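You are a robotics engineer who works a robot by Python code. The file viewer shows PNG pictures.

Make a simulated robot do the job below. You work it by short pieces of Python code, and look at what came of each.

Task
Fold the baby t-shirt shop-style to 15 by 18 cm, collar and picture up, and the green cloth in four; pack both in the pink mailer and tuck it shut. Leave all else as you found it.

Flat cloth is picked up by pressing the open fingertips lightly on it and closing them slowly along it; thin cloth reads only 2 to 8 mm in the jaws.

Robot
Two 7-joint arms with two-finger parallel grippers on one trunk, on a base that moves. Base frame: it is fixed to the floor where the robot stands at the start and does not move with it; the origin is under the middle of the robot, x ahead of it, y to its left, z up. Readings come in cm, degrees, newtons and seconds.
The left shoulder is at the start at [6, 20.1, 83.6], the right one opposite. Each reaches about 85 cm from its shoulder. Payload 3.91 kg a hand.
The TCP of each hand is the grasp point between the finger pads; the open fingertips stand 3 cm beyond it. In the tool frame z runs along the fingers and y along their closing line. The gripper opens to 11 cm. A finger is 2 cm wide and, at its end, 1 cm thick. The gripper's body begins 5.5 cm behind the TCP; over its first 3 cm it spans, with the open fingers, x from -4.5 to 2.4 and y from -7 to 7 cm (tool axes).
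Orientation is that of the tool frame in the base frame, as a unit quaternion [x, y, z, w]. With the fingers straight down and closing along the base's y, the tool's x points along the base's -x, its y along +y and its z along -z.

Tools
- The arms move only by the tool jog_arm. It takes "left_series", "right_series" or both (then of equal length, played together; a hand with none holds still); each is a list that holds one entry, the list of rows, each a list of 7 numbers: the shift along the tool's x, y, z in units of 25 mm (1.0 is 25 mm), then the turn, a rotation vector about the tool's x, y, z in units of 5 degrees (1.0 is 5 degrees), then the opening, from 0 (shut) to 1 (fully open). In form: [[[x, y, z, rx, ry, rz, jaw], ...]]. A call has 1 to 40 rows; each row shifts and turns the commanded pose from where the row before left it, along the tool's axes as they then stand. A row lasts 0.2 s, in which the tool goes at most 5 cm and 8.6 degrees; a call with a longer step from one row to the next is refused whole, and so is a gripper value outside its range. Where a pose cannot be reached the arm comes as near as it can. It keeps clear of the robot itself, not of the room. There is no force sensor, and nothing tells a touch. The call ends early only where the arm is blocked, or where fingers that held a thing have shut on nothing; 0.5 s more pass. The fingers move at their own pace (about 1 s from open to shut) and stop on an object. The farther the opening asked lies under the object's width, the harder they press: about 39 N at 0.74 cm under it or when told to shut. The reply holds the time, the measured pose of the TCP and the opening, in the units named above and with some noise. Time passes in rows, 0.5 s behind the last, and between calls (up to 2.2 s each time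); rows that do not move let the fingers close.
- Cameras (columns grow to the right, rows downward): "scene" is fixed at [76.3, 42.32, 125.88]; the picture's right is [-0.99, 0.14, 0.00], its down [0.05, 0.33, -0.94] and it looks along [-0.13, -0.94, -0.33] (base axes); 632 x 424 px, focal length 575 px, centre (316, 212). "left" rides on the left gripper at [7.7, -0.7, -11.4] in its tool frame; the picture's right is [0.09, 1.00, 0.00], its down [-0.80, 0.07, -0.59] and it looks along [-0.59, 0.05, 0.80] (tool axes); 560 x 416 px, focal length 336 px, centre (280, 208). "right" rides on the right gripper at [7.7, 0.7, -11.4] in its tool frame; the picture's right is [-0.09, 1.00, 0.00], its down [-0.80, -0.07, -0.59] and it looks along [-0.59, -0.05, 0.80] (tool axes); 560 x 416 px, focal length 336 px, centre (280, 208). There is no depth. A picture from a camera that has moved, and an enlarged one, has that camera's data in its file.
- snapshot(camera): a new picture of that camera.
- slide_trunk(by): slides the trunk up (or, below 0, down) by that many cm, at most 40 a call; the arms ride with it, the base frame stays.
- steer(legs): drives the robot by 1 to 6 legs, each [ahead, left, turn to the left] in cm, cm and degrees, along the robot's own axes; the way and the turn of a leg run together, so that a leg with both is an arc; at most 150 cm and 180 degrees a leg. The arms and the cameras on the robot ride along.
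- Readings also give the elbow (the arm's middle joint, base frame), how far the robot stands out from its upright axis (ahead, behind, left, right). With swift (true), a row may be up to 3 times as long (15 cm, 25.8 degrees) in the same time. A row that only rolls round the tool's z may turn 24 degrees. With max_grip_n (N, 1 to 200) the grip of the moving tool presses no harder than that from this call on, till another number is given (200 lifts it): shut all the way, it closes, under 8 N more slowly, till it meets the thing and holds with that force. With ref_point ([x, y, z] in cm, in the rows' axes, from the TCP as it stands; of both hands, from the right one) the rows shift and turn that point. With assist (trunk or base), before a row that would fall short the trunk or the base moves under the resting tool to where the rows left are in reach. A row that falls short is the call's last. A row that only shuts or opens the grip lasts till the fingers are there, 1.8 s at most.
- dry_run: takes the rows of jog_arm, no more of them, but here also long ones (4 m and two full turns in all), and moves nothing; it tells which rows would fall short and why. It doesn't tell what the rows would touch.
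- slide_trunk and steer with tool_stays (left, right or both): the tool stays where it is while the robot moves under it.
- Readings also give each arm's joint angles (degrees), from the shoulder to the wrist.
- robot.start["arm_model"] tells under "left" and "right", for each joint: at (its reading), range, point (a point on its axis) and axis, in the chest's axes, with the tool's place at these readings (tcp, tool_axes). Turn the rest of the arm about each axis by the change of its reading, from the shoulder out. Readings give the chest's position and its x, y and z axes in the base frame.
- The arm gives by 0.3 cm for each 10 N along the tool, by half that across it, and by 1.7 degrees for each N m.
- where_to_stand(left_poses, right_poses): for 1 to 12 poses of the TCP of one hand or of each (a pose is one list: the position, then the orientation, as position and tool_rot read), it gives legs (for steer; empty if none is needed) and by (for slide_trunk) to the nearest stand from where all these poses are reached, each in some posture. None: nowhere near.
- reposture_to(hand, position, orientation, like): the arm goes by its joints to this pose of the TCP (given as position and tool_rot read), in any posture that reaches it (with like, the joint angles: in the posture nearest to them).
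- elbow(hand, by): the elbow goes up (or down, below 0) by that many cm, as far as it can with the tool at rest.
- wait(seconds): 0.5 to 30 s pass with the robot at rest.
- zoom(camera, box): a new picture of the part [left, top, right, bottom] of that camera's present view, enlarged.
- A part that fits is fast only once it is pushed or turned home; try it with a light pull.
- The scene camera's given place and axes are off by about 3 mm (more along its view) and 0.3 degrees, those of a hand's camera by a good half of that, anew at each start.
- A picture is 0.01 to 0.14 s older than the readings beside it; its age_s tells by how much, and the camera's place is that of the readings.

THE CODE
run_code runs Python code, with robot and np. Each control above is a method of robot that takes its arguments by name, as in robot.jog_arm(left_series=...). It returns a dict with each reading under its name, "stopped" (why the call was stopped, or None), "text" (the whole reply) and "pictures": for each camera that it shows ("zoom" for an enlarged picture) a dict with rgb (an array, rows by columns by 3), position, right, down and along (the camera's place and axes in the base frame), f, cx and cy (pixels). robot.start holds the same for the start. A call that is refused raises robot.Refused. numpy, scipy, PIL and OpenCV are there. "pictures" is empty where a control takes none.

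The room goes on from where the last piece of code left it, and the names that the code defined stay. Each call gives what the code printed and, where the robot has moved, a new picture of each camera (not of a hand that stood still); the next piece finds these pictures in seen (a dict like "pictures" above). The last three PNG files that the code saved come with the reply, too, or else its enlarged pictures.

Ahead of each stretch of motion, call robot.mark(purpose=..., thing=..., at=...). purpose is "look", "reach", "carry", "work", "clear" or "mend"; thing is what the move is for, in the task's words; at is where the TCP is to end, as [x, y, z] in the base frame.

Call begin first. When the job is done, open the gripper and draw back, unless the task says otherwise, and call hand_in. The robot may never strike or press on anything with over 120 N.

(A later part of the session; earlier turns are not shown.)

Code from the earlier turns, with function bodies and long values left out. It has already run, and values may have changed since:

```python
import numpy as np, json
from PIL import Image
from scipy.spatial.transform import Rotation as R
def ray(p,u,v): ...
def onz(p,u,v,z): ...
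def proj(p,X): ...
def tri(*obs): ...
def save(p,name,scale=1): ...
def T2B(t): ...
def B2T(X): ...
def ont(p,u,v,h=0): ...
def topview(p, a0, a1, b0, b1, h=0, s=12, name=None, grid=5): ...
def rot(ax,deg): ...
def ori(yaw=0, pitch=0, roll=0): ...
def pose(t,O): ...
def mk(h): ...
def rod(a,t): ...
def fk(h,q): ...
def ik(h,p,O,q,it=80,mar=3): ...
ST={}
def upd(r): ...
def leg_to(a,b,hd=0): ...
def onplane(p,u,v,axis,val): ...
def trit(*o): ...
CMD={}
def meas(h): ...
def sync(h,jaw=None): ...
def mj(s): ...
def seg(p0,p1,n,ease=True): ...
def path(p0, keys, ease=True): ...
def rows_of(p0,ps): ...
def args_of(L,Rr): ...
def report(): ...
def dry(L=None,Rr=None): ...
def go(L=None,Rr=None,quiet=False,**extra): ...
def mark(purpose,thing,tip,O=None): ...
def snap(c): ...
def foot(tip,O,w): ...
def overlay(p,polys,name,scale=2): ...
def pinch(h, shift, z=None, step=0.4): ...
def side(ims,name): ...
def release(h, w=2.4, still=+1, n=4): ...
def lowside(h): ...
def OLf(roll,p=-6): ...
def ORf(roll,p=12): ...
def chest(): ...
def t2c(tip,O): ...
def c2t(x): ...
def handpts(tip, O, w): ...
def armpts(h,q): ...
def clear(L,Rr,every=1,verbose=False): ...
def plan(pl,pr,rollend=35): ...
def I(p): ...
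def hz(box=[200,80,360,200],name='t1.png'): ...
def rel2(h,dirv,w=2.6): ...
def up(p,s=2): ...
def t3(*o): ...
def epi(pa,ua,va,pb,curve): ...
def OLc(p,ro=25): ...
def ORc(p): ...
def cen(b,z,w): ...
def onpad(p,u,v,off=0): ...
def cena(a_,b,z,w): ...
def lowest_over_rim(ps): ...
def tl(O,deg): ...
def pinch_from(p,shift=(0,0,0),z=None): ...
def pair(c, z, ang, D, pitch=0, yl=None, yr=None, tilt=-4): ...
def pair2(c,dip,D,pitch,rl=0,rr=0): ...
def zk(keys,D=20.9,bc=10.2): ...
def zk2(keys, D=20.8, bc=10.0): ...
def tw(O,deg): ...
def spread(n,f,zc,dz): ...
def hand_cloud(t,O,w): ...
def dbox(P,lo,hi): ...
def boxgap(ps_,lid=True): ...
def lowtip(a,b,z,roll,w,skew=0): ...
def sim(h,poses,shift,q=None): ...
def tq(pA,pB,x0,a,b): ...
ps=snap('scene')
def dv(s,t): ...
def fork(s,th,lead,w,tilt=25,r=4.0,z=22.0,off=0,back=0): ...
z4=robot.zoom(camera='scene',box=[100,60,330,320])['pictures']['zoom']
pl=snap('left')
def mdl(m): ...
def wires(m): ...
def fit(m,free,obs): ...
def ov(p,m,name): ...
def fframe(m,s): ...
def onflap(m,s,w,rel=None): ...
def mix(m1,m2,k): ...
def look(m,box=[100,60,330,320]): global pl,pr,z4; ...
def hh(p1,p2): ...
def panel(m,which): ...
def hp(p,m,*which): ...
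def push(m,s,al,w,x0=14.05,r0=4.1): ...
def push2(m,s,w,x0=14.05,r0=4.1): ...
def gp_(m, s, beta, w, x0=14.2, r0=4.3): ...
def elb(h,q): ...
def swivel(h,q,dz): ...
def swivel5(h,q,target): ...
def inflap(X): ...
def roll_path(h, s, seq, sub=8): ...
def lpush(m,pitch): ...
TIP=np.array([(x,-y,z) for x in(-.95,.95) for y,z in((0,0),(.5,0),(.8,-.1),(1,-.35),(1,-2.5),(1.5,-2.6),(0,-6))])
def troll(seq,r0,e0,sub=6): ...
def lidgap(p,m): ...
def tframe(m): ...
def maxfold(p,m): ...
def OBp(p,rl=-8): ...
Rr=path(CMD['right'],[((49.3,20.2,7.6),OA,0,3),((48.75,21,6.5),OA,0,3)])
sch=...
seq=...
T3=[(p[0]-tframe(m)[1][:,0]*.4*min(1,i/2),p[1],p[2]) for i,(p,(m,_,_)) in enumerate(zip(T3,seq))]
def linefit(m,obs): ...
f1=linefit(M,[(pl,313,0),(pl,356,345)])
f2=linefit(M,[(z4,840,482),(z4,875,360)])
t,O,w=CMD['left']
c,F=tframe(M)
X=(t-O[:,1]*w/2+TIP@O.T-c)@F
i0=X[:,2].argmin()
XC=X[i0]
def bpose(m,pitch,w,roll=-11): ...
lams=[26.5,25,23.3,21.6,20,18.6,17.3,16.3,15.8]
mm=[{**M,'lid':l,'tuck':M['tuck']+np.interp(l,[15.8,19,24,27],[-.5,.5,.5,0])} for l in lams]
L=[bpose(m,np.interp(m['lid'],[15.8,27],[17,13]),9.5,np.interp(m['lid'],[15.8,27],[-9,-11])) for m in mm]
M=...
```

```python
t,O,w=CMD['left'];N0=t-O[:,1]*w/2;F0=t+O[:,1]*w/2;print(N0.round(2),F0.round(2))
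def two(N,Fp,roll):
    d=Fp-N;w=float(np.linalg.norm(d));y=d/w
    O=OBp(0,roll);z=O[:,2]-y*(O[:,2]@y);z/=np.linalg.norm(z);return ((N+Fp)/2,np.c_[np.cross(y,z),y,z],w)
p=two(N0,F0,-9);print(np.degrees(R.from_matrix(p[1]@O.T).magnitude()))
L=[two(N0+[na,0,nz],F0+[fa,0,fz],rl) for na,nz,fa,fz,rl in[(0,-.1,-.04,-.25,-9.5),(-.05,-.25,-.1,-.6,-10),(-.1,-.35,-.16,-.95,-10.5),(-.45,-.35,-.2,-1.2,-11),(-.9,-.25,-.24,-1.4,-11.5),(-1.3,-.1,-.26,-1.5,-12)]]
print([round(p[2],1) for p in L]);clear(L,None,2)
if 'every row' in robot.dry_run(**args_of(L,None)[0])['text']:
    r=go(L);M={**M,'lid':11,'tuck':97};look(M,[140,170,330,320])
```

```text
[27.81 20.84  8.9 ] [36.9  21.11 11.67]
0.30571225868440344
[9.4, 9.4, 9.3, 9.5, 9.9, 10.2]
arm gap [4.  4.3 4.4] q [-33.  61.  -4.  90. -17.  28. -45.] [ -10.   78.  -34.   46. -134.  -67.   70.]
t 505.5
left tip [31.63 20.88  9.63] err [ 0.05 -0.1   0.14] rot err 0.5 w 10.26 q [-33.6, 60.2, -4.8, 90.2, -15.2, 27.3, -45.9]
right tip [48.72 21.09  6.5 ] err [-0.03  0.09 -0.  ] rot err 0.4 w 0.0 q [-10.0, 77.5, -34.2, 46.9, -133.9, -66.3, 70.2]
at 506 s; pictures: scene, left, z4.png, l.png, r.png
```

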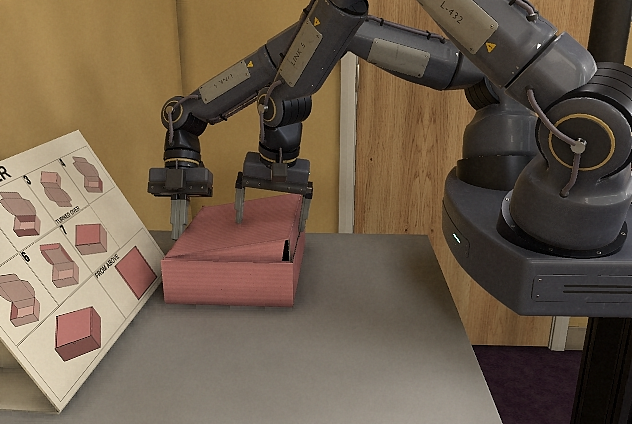

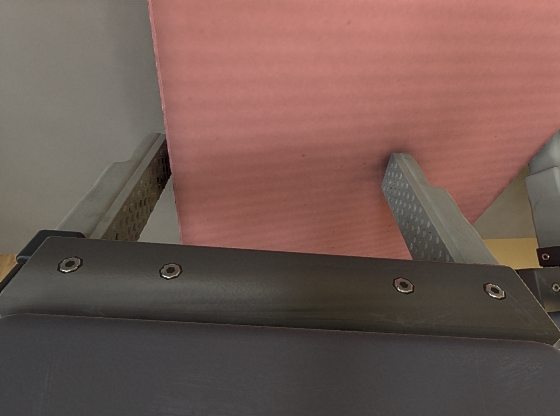

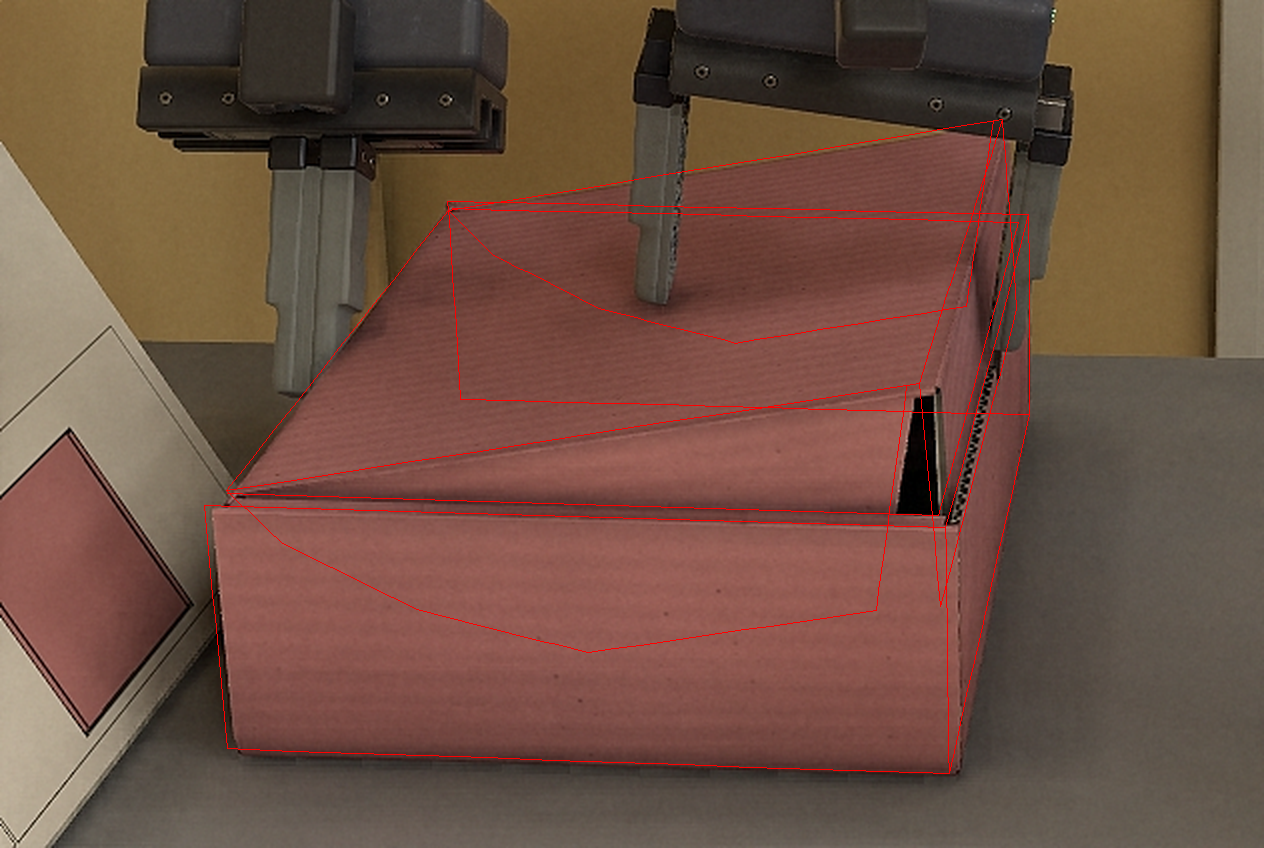

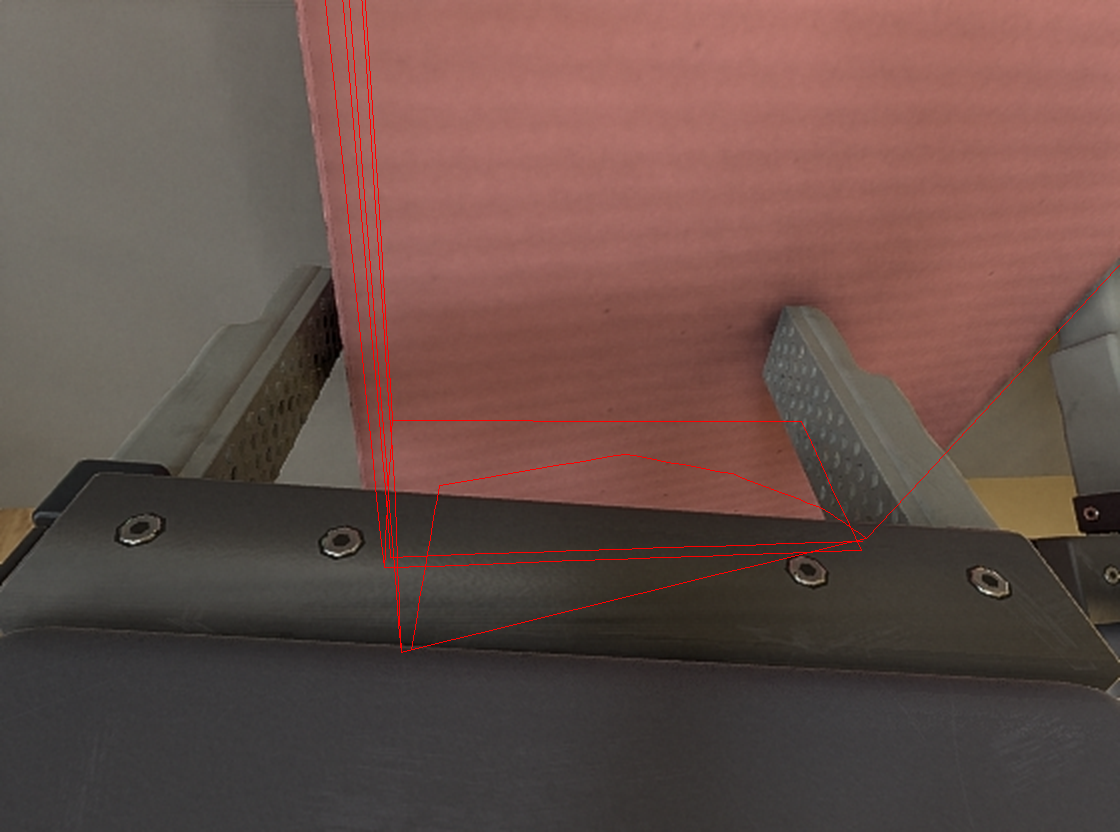

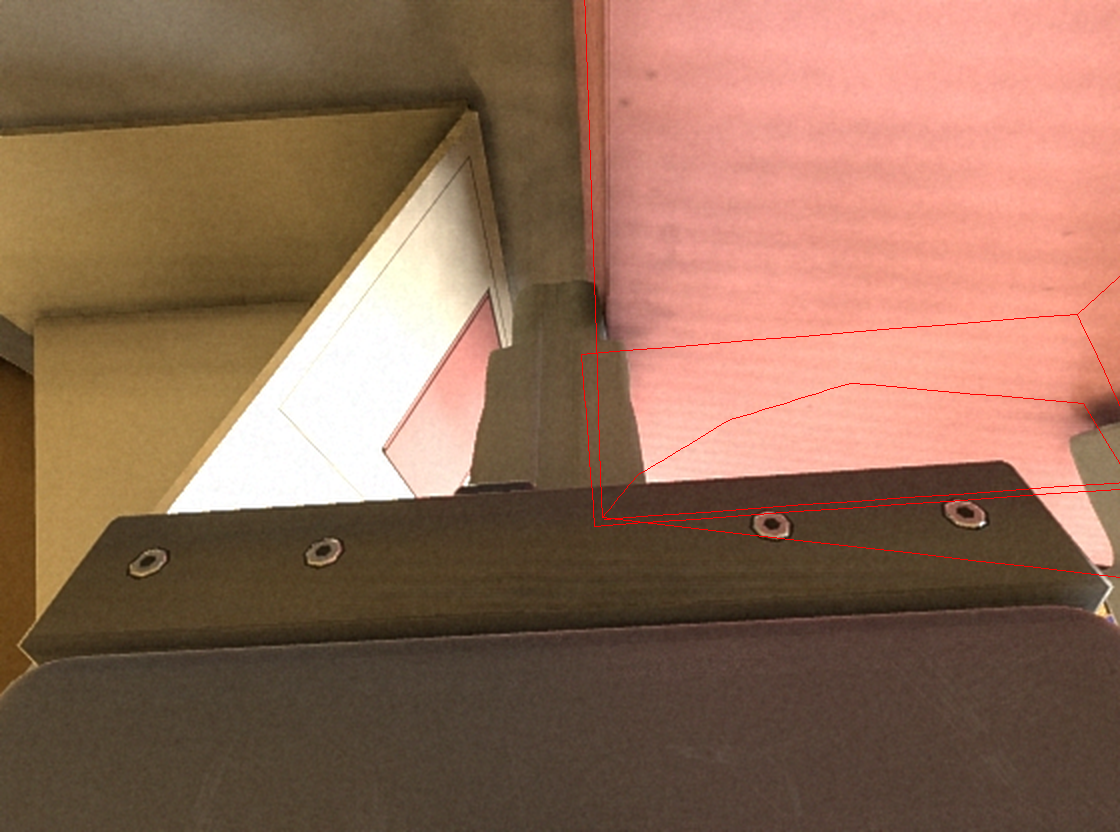

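```python
t,O,w=CMD['left'];N0=t-O[:,1]*w/2;F0=t+O[:,1]*w/2;print(N0.round(2),F0.round(2))
N1=np.array([25.55,N0[1],7.6]);F1=np.array([36.45,F0[1],8.0])
L=[two(N0+(N1-N0)*np.array([min(1,k*2.5),k,k]),F0+(F1-F0)*k,-12) for k in(.1,.27,.46,.65,.82,.94,1)]
print([round(p[2],2) for p in L]);clear(L,None,2)
if 'every row' in robot.dry_run(**args_of(L,None)[0])['text']:
    mark('work','pink mailer lid',L[-1][0],L[-1][1]);r=go(L);M={**M,'a':47.65,'lid':0,'tuck':90,'z':8.0,'pitch':-.2}
    z4=robot.zoom(camera='scene',box=[140,180,330,320])['pictures']['zoom'];save(z4,'z4.png',2)
```

```text
[26.51 20.84  8.8 ] [36.64 21.11 10.17]
[10.43, 10.78, 11.04, 10.99, 10.95, 10.92, 10.91]
arm gap [4.6 4.8 4.6 4.3] q [-29.  64.  -1.  86. -13.  33. -49.] [ -10.   78.  -34.   46. -134.  -67.   70.]
t 507.2
left tip [31.   20.88  7.98] err [-0.   -0.1   0.18] rot err 0.6 w 10.96 q [-29.8, 63.1, -1.5, 86.5, -13.5, 32.3, -48.5]
right tip [48.73 21.09  6.51] err [-0.02  0.09  0.01] rot err 0.2 w 0.0 q [-10.0, 77.5, -34.2, 46.9, -133.9, -66.3, 70.2]
at 507 s; pictures: scene, left, z4.png
```

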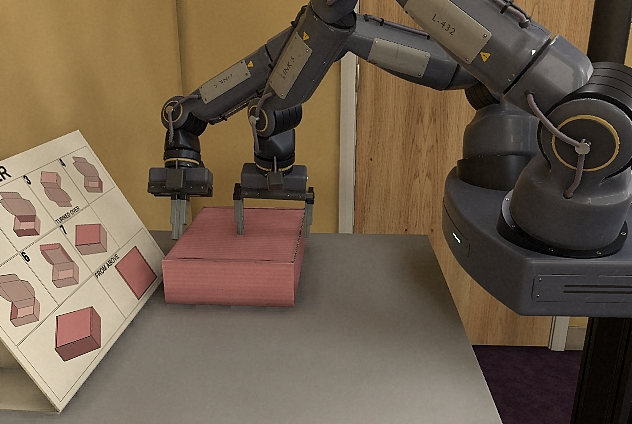

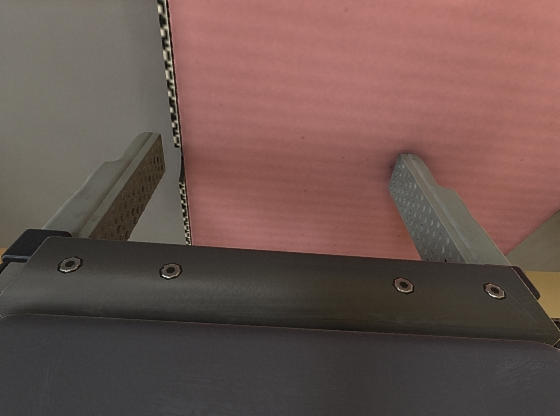

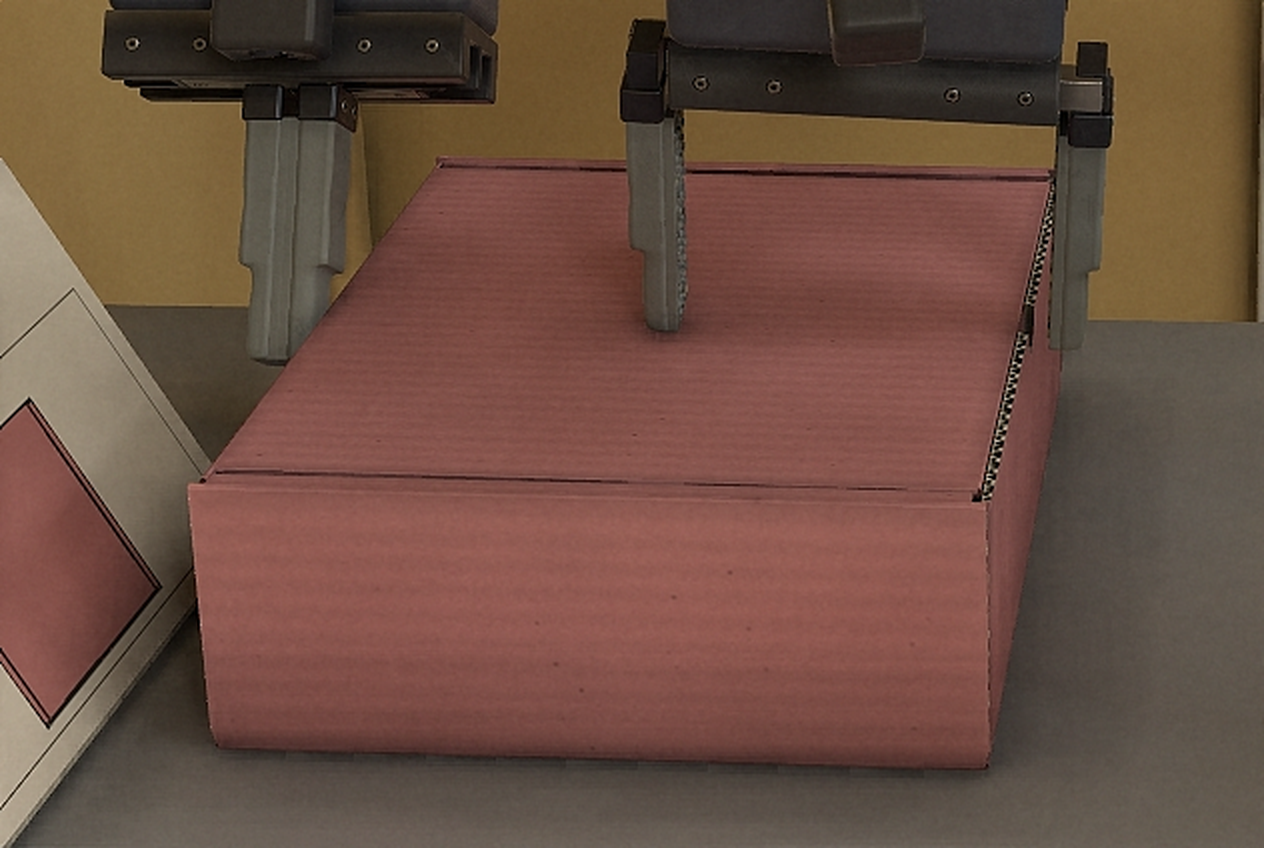

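```python
t,O,w=CMD['left'];L=path(CMD['left'],[(t+[0,0,1.5],O,w,2),((29.5,25,15),ori(-90,2,-14),10,5)])
t,O,w=CMD['right'];Rr=path(CMD['right'],[(t+[.6,-.6,2],O,0,2),((47,13,15),ori(80,4,24),3,5)])
print([hp(p,M,'lid') for p in Rr]);clear(L,Rr,2)
if 'every row' in robot.dry_run(**args_of(L,Rr)[0])['text']:
    mark('clear','pink mailer',L[-1][0],L[-1][1]);r=go(L,Rr)
    z4=robot.zoom(camera='scene',box=[140,180,330,320])['pictures']['zoom'];save(z4,'z4.png',2)
    zA=robot.zoom(camera='scene',box=[260,235,320,280])['pictures']['zoom'];save(zA,'z1.png',2)
```

```text
[[0.4], [0.7], [1.4], [3.2], [4.8], [6.1], [6.6]]
arm gap [ 4.6  5.3  8.4 10.9] q [-26.  50.   1.  95. -12.  37. -53.] [ -12.   63.  -40.   59. -136.  -67.   73.]
t 509.0
left tip [29.45 24.89 15.03] err [-0.05 -0.11  0.03] rot err 0.2 w 9.98 q [-25.6, 49.6, 1.8, 94.9, -12.6, 37.0, -52.9]
right tip [46.92 13.1  14.97] err [-0.08  0.1  -0.03] rot err 0.1 w 3.04 q [-12.3, 62.2, -39.2, 60.3, -137.3, -66.4, 73.7]
at 509 s; pictures: scene, right, left, z4.png, z1.png
```

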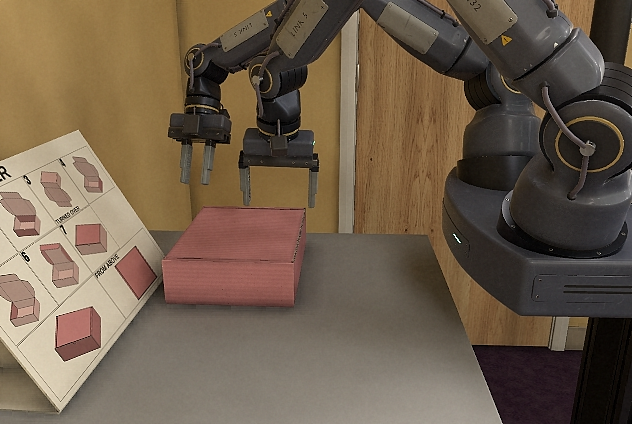

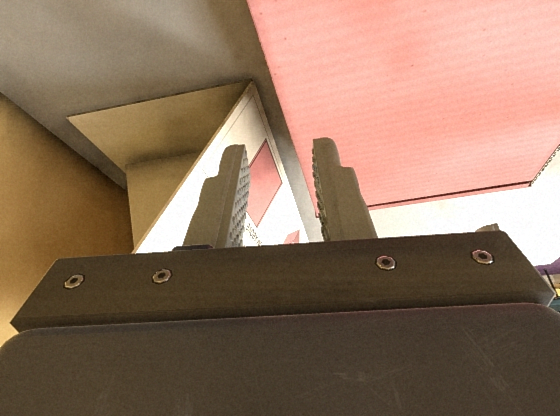

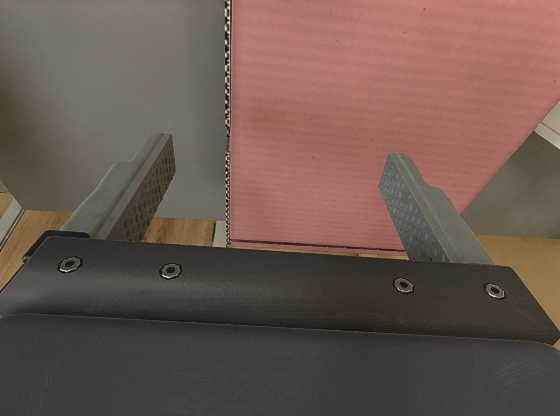

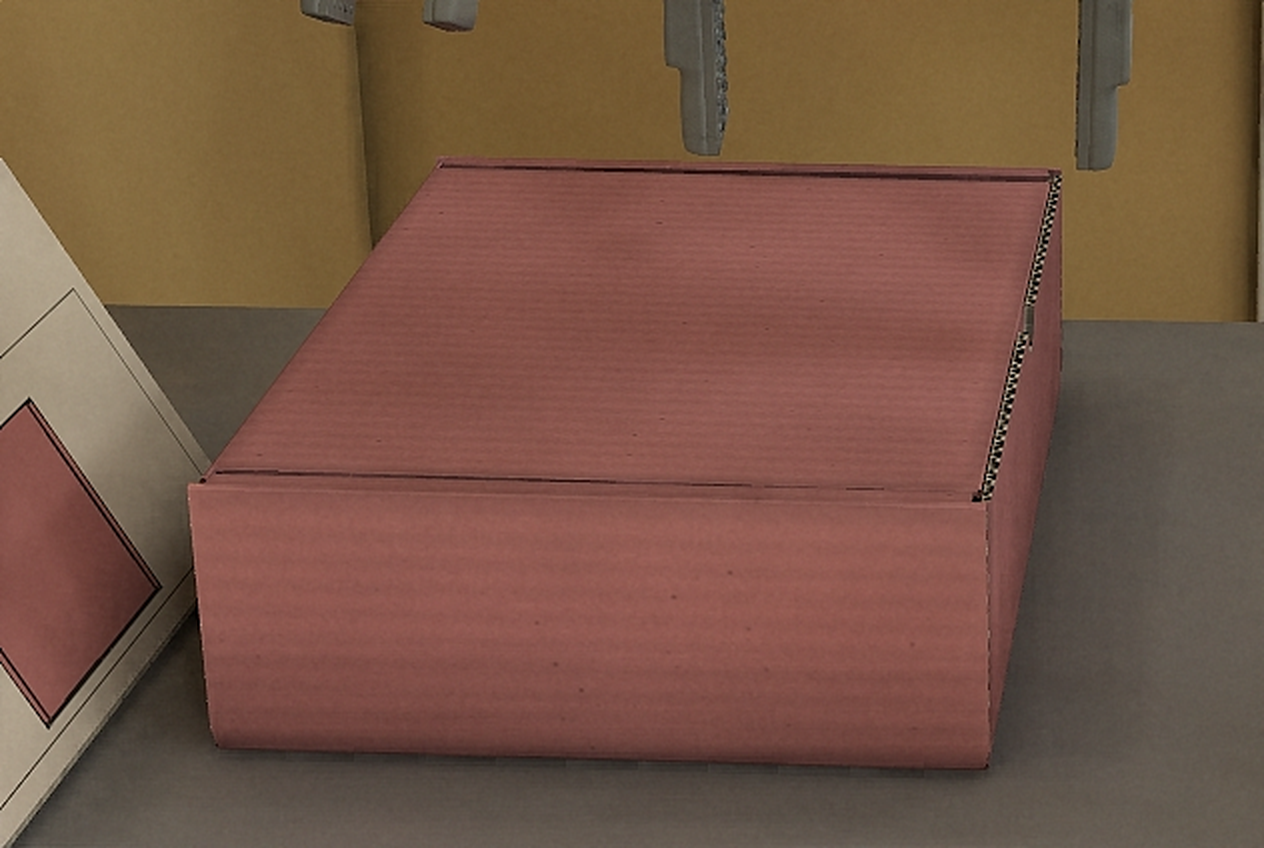

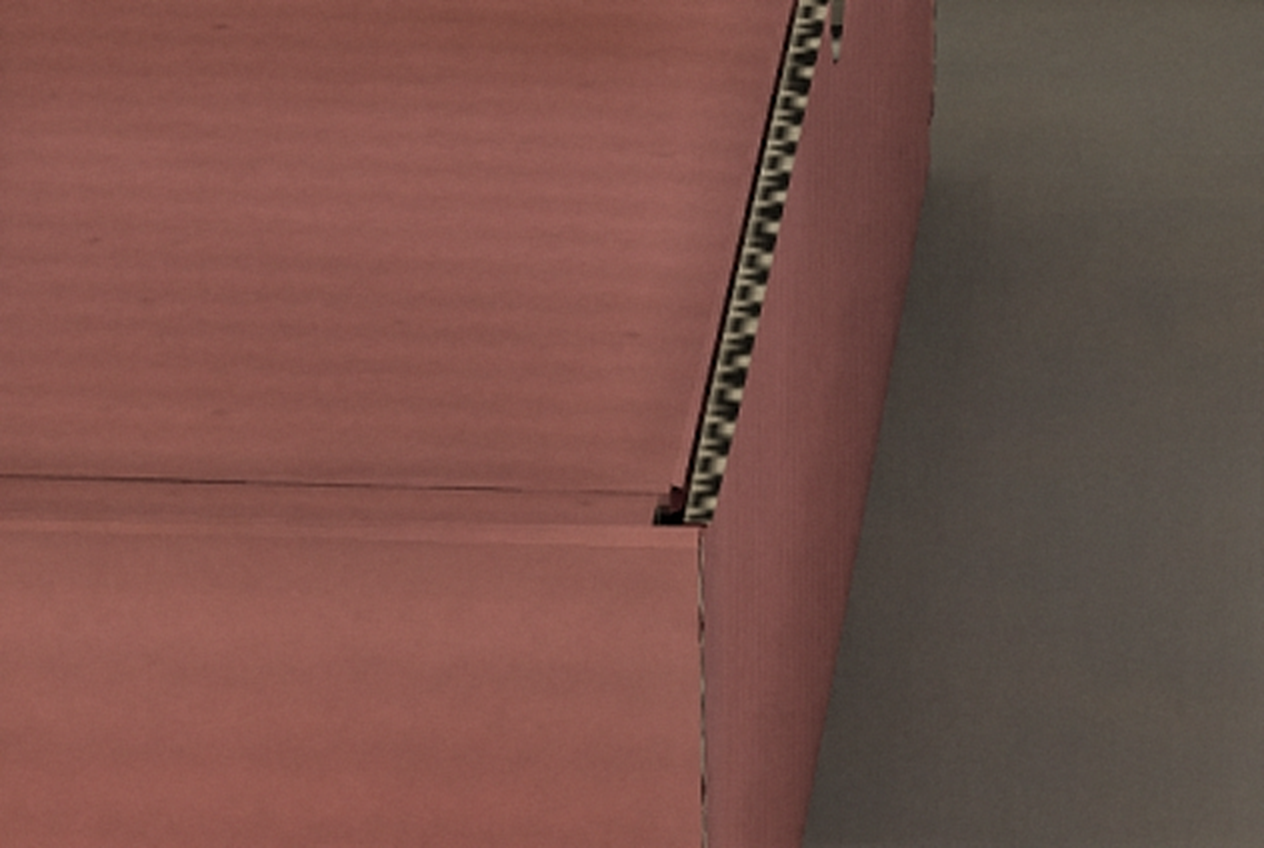

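```python
L=path(CMD['left'],[((22,42,25),ori(-85,0,-10),11,9)])
Rr=path(CMD['right'],[((33,1,26),ori(65,0,14),11,9)])
clear(L,Rr,2);tx=robot.dry_run(**args_of(L,Rr)[0])['text'];print(tx)
if 'every row' in tx:
    mark('clear','pink mailer',L[-1][0],L[-1][1]);r=go(L,Rr)
    pe=snap('scene');p0=robot.start['pictures']['scene']
    side([Image.fromarray(p0['rgb']),Image.fromarray(pe['rgb'])],'z1.png')
    z4=robot.zoom(camera='scene',box=[140,180,330,320])['pictures']['zoom'];save(z4,'z4.png',2)
```

```text
arm gap [11.4 16.3 23.9 28.6 28.7] q [-16.  18.  -1. 114. -12.  52. -62.] [ -24.   38.  -57.   84. -153.  -72.   81.]
every row is in reach
t 511.4
left tip [21.9  41.94 24.99] err [-0.1  -0.06 -0.01] rot err 0.4 w 10.84 q [-15.2, 17.6, 0.2, 114.2, -12.3, 51.1, -61.6]
right tip [32.97  1.14 25.97] err [-0.03  0.14 -0.03] rot err 0.2 w 10.96 q [-26.9, 41.0, -62.9, 84.1, -148.4, -73.6, 77.8]
at 511 s; pictures: scene, right, left, z1.png, z4.png
```

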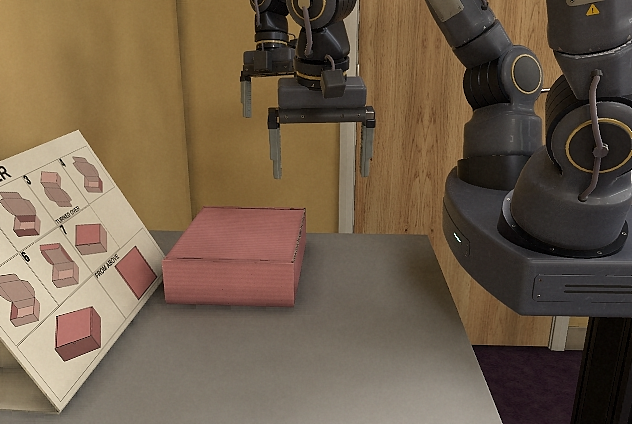

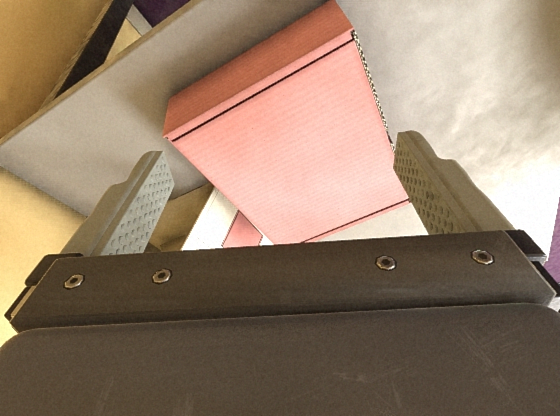

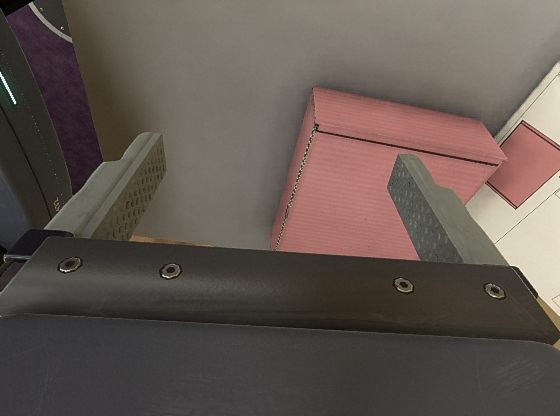

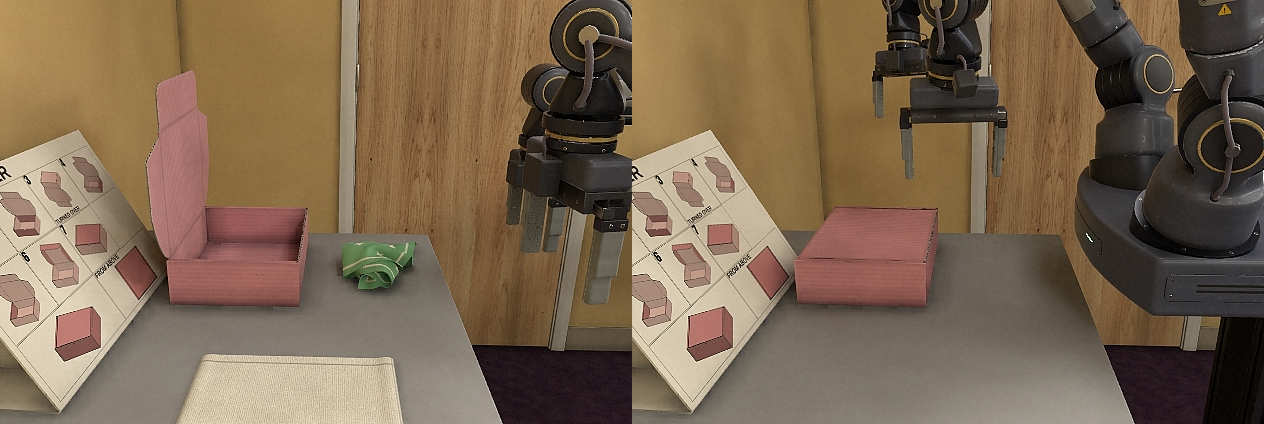

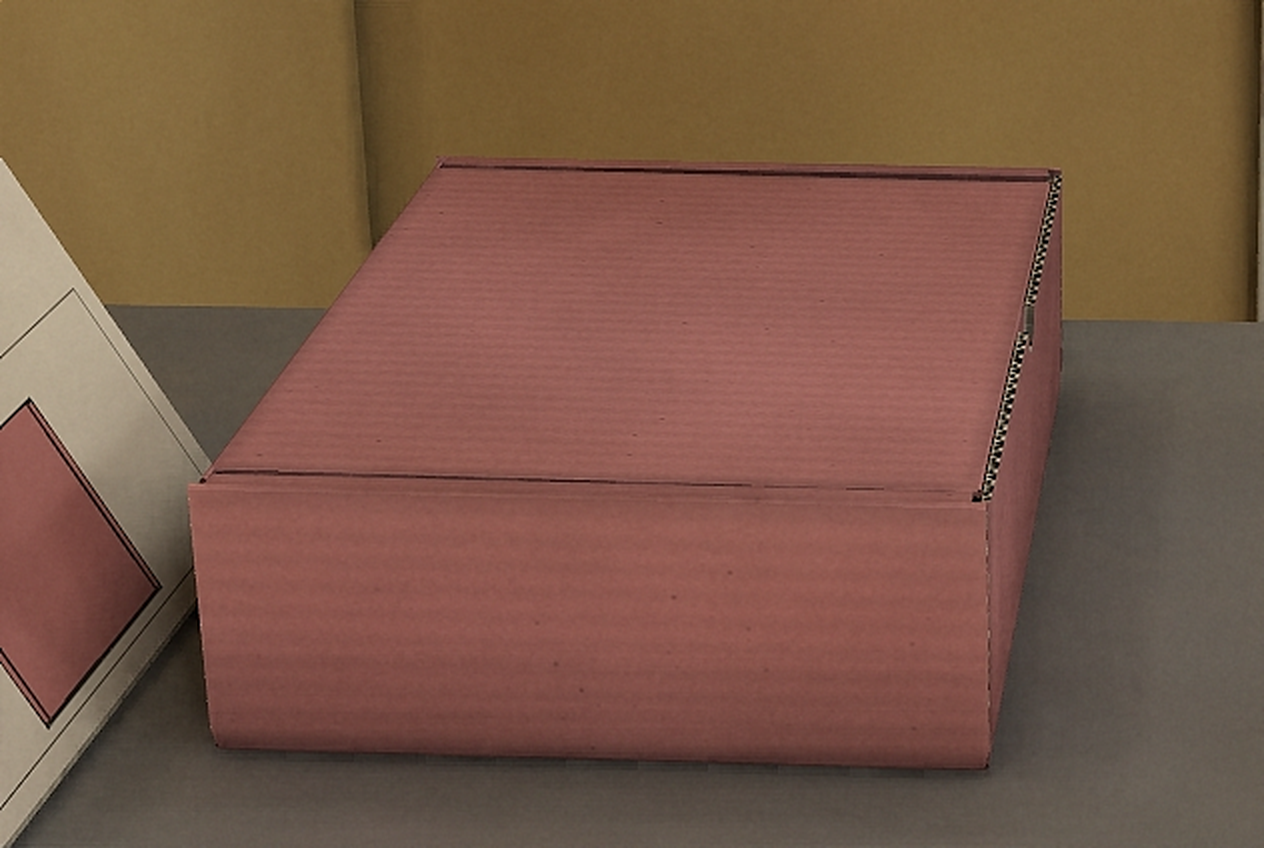

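Request:
hand_in()

```text
Handed in.
```

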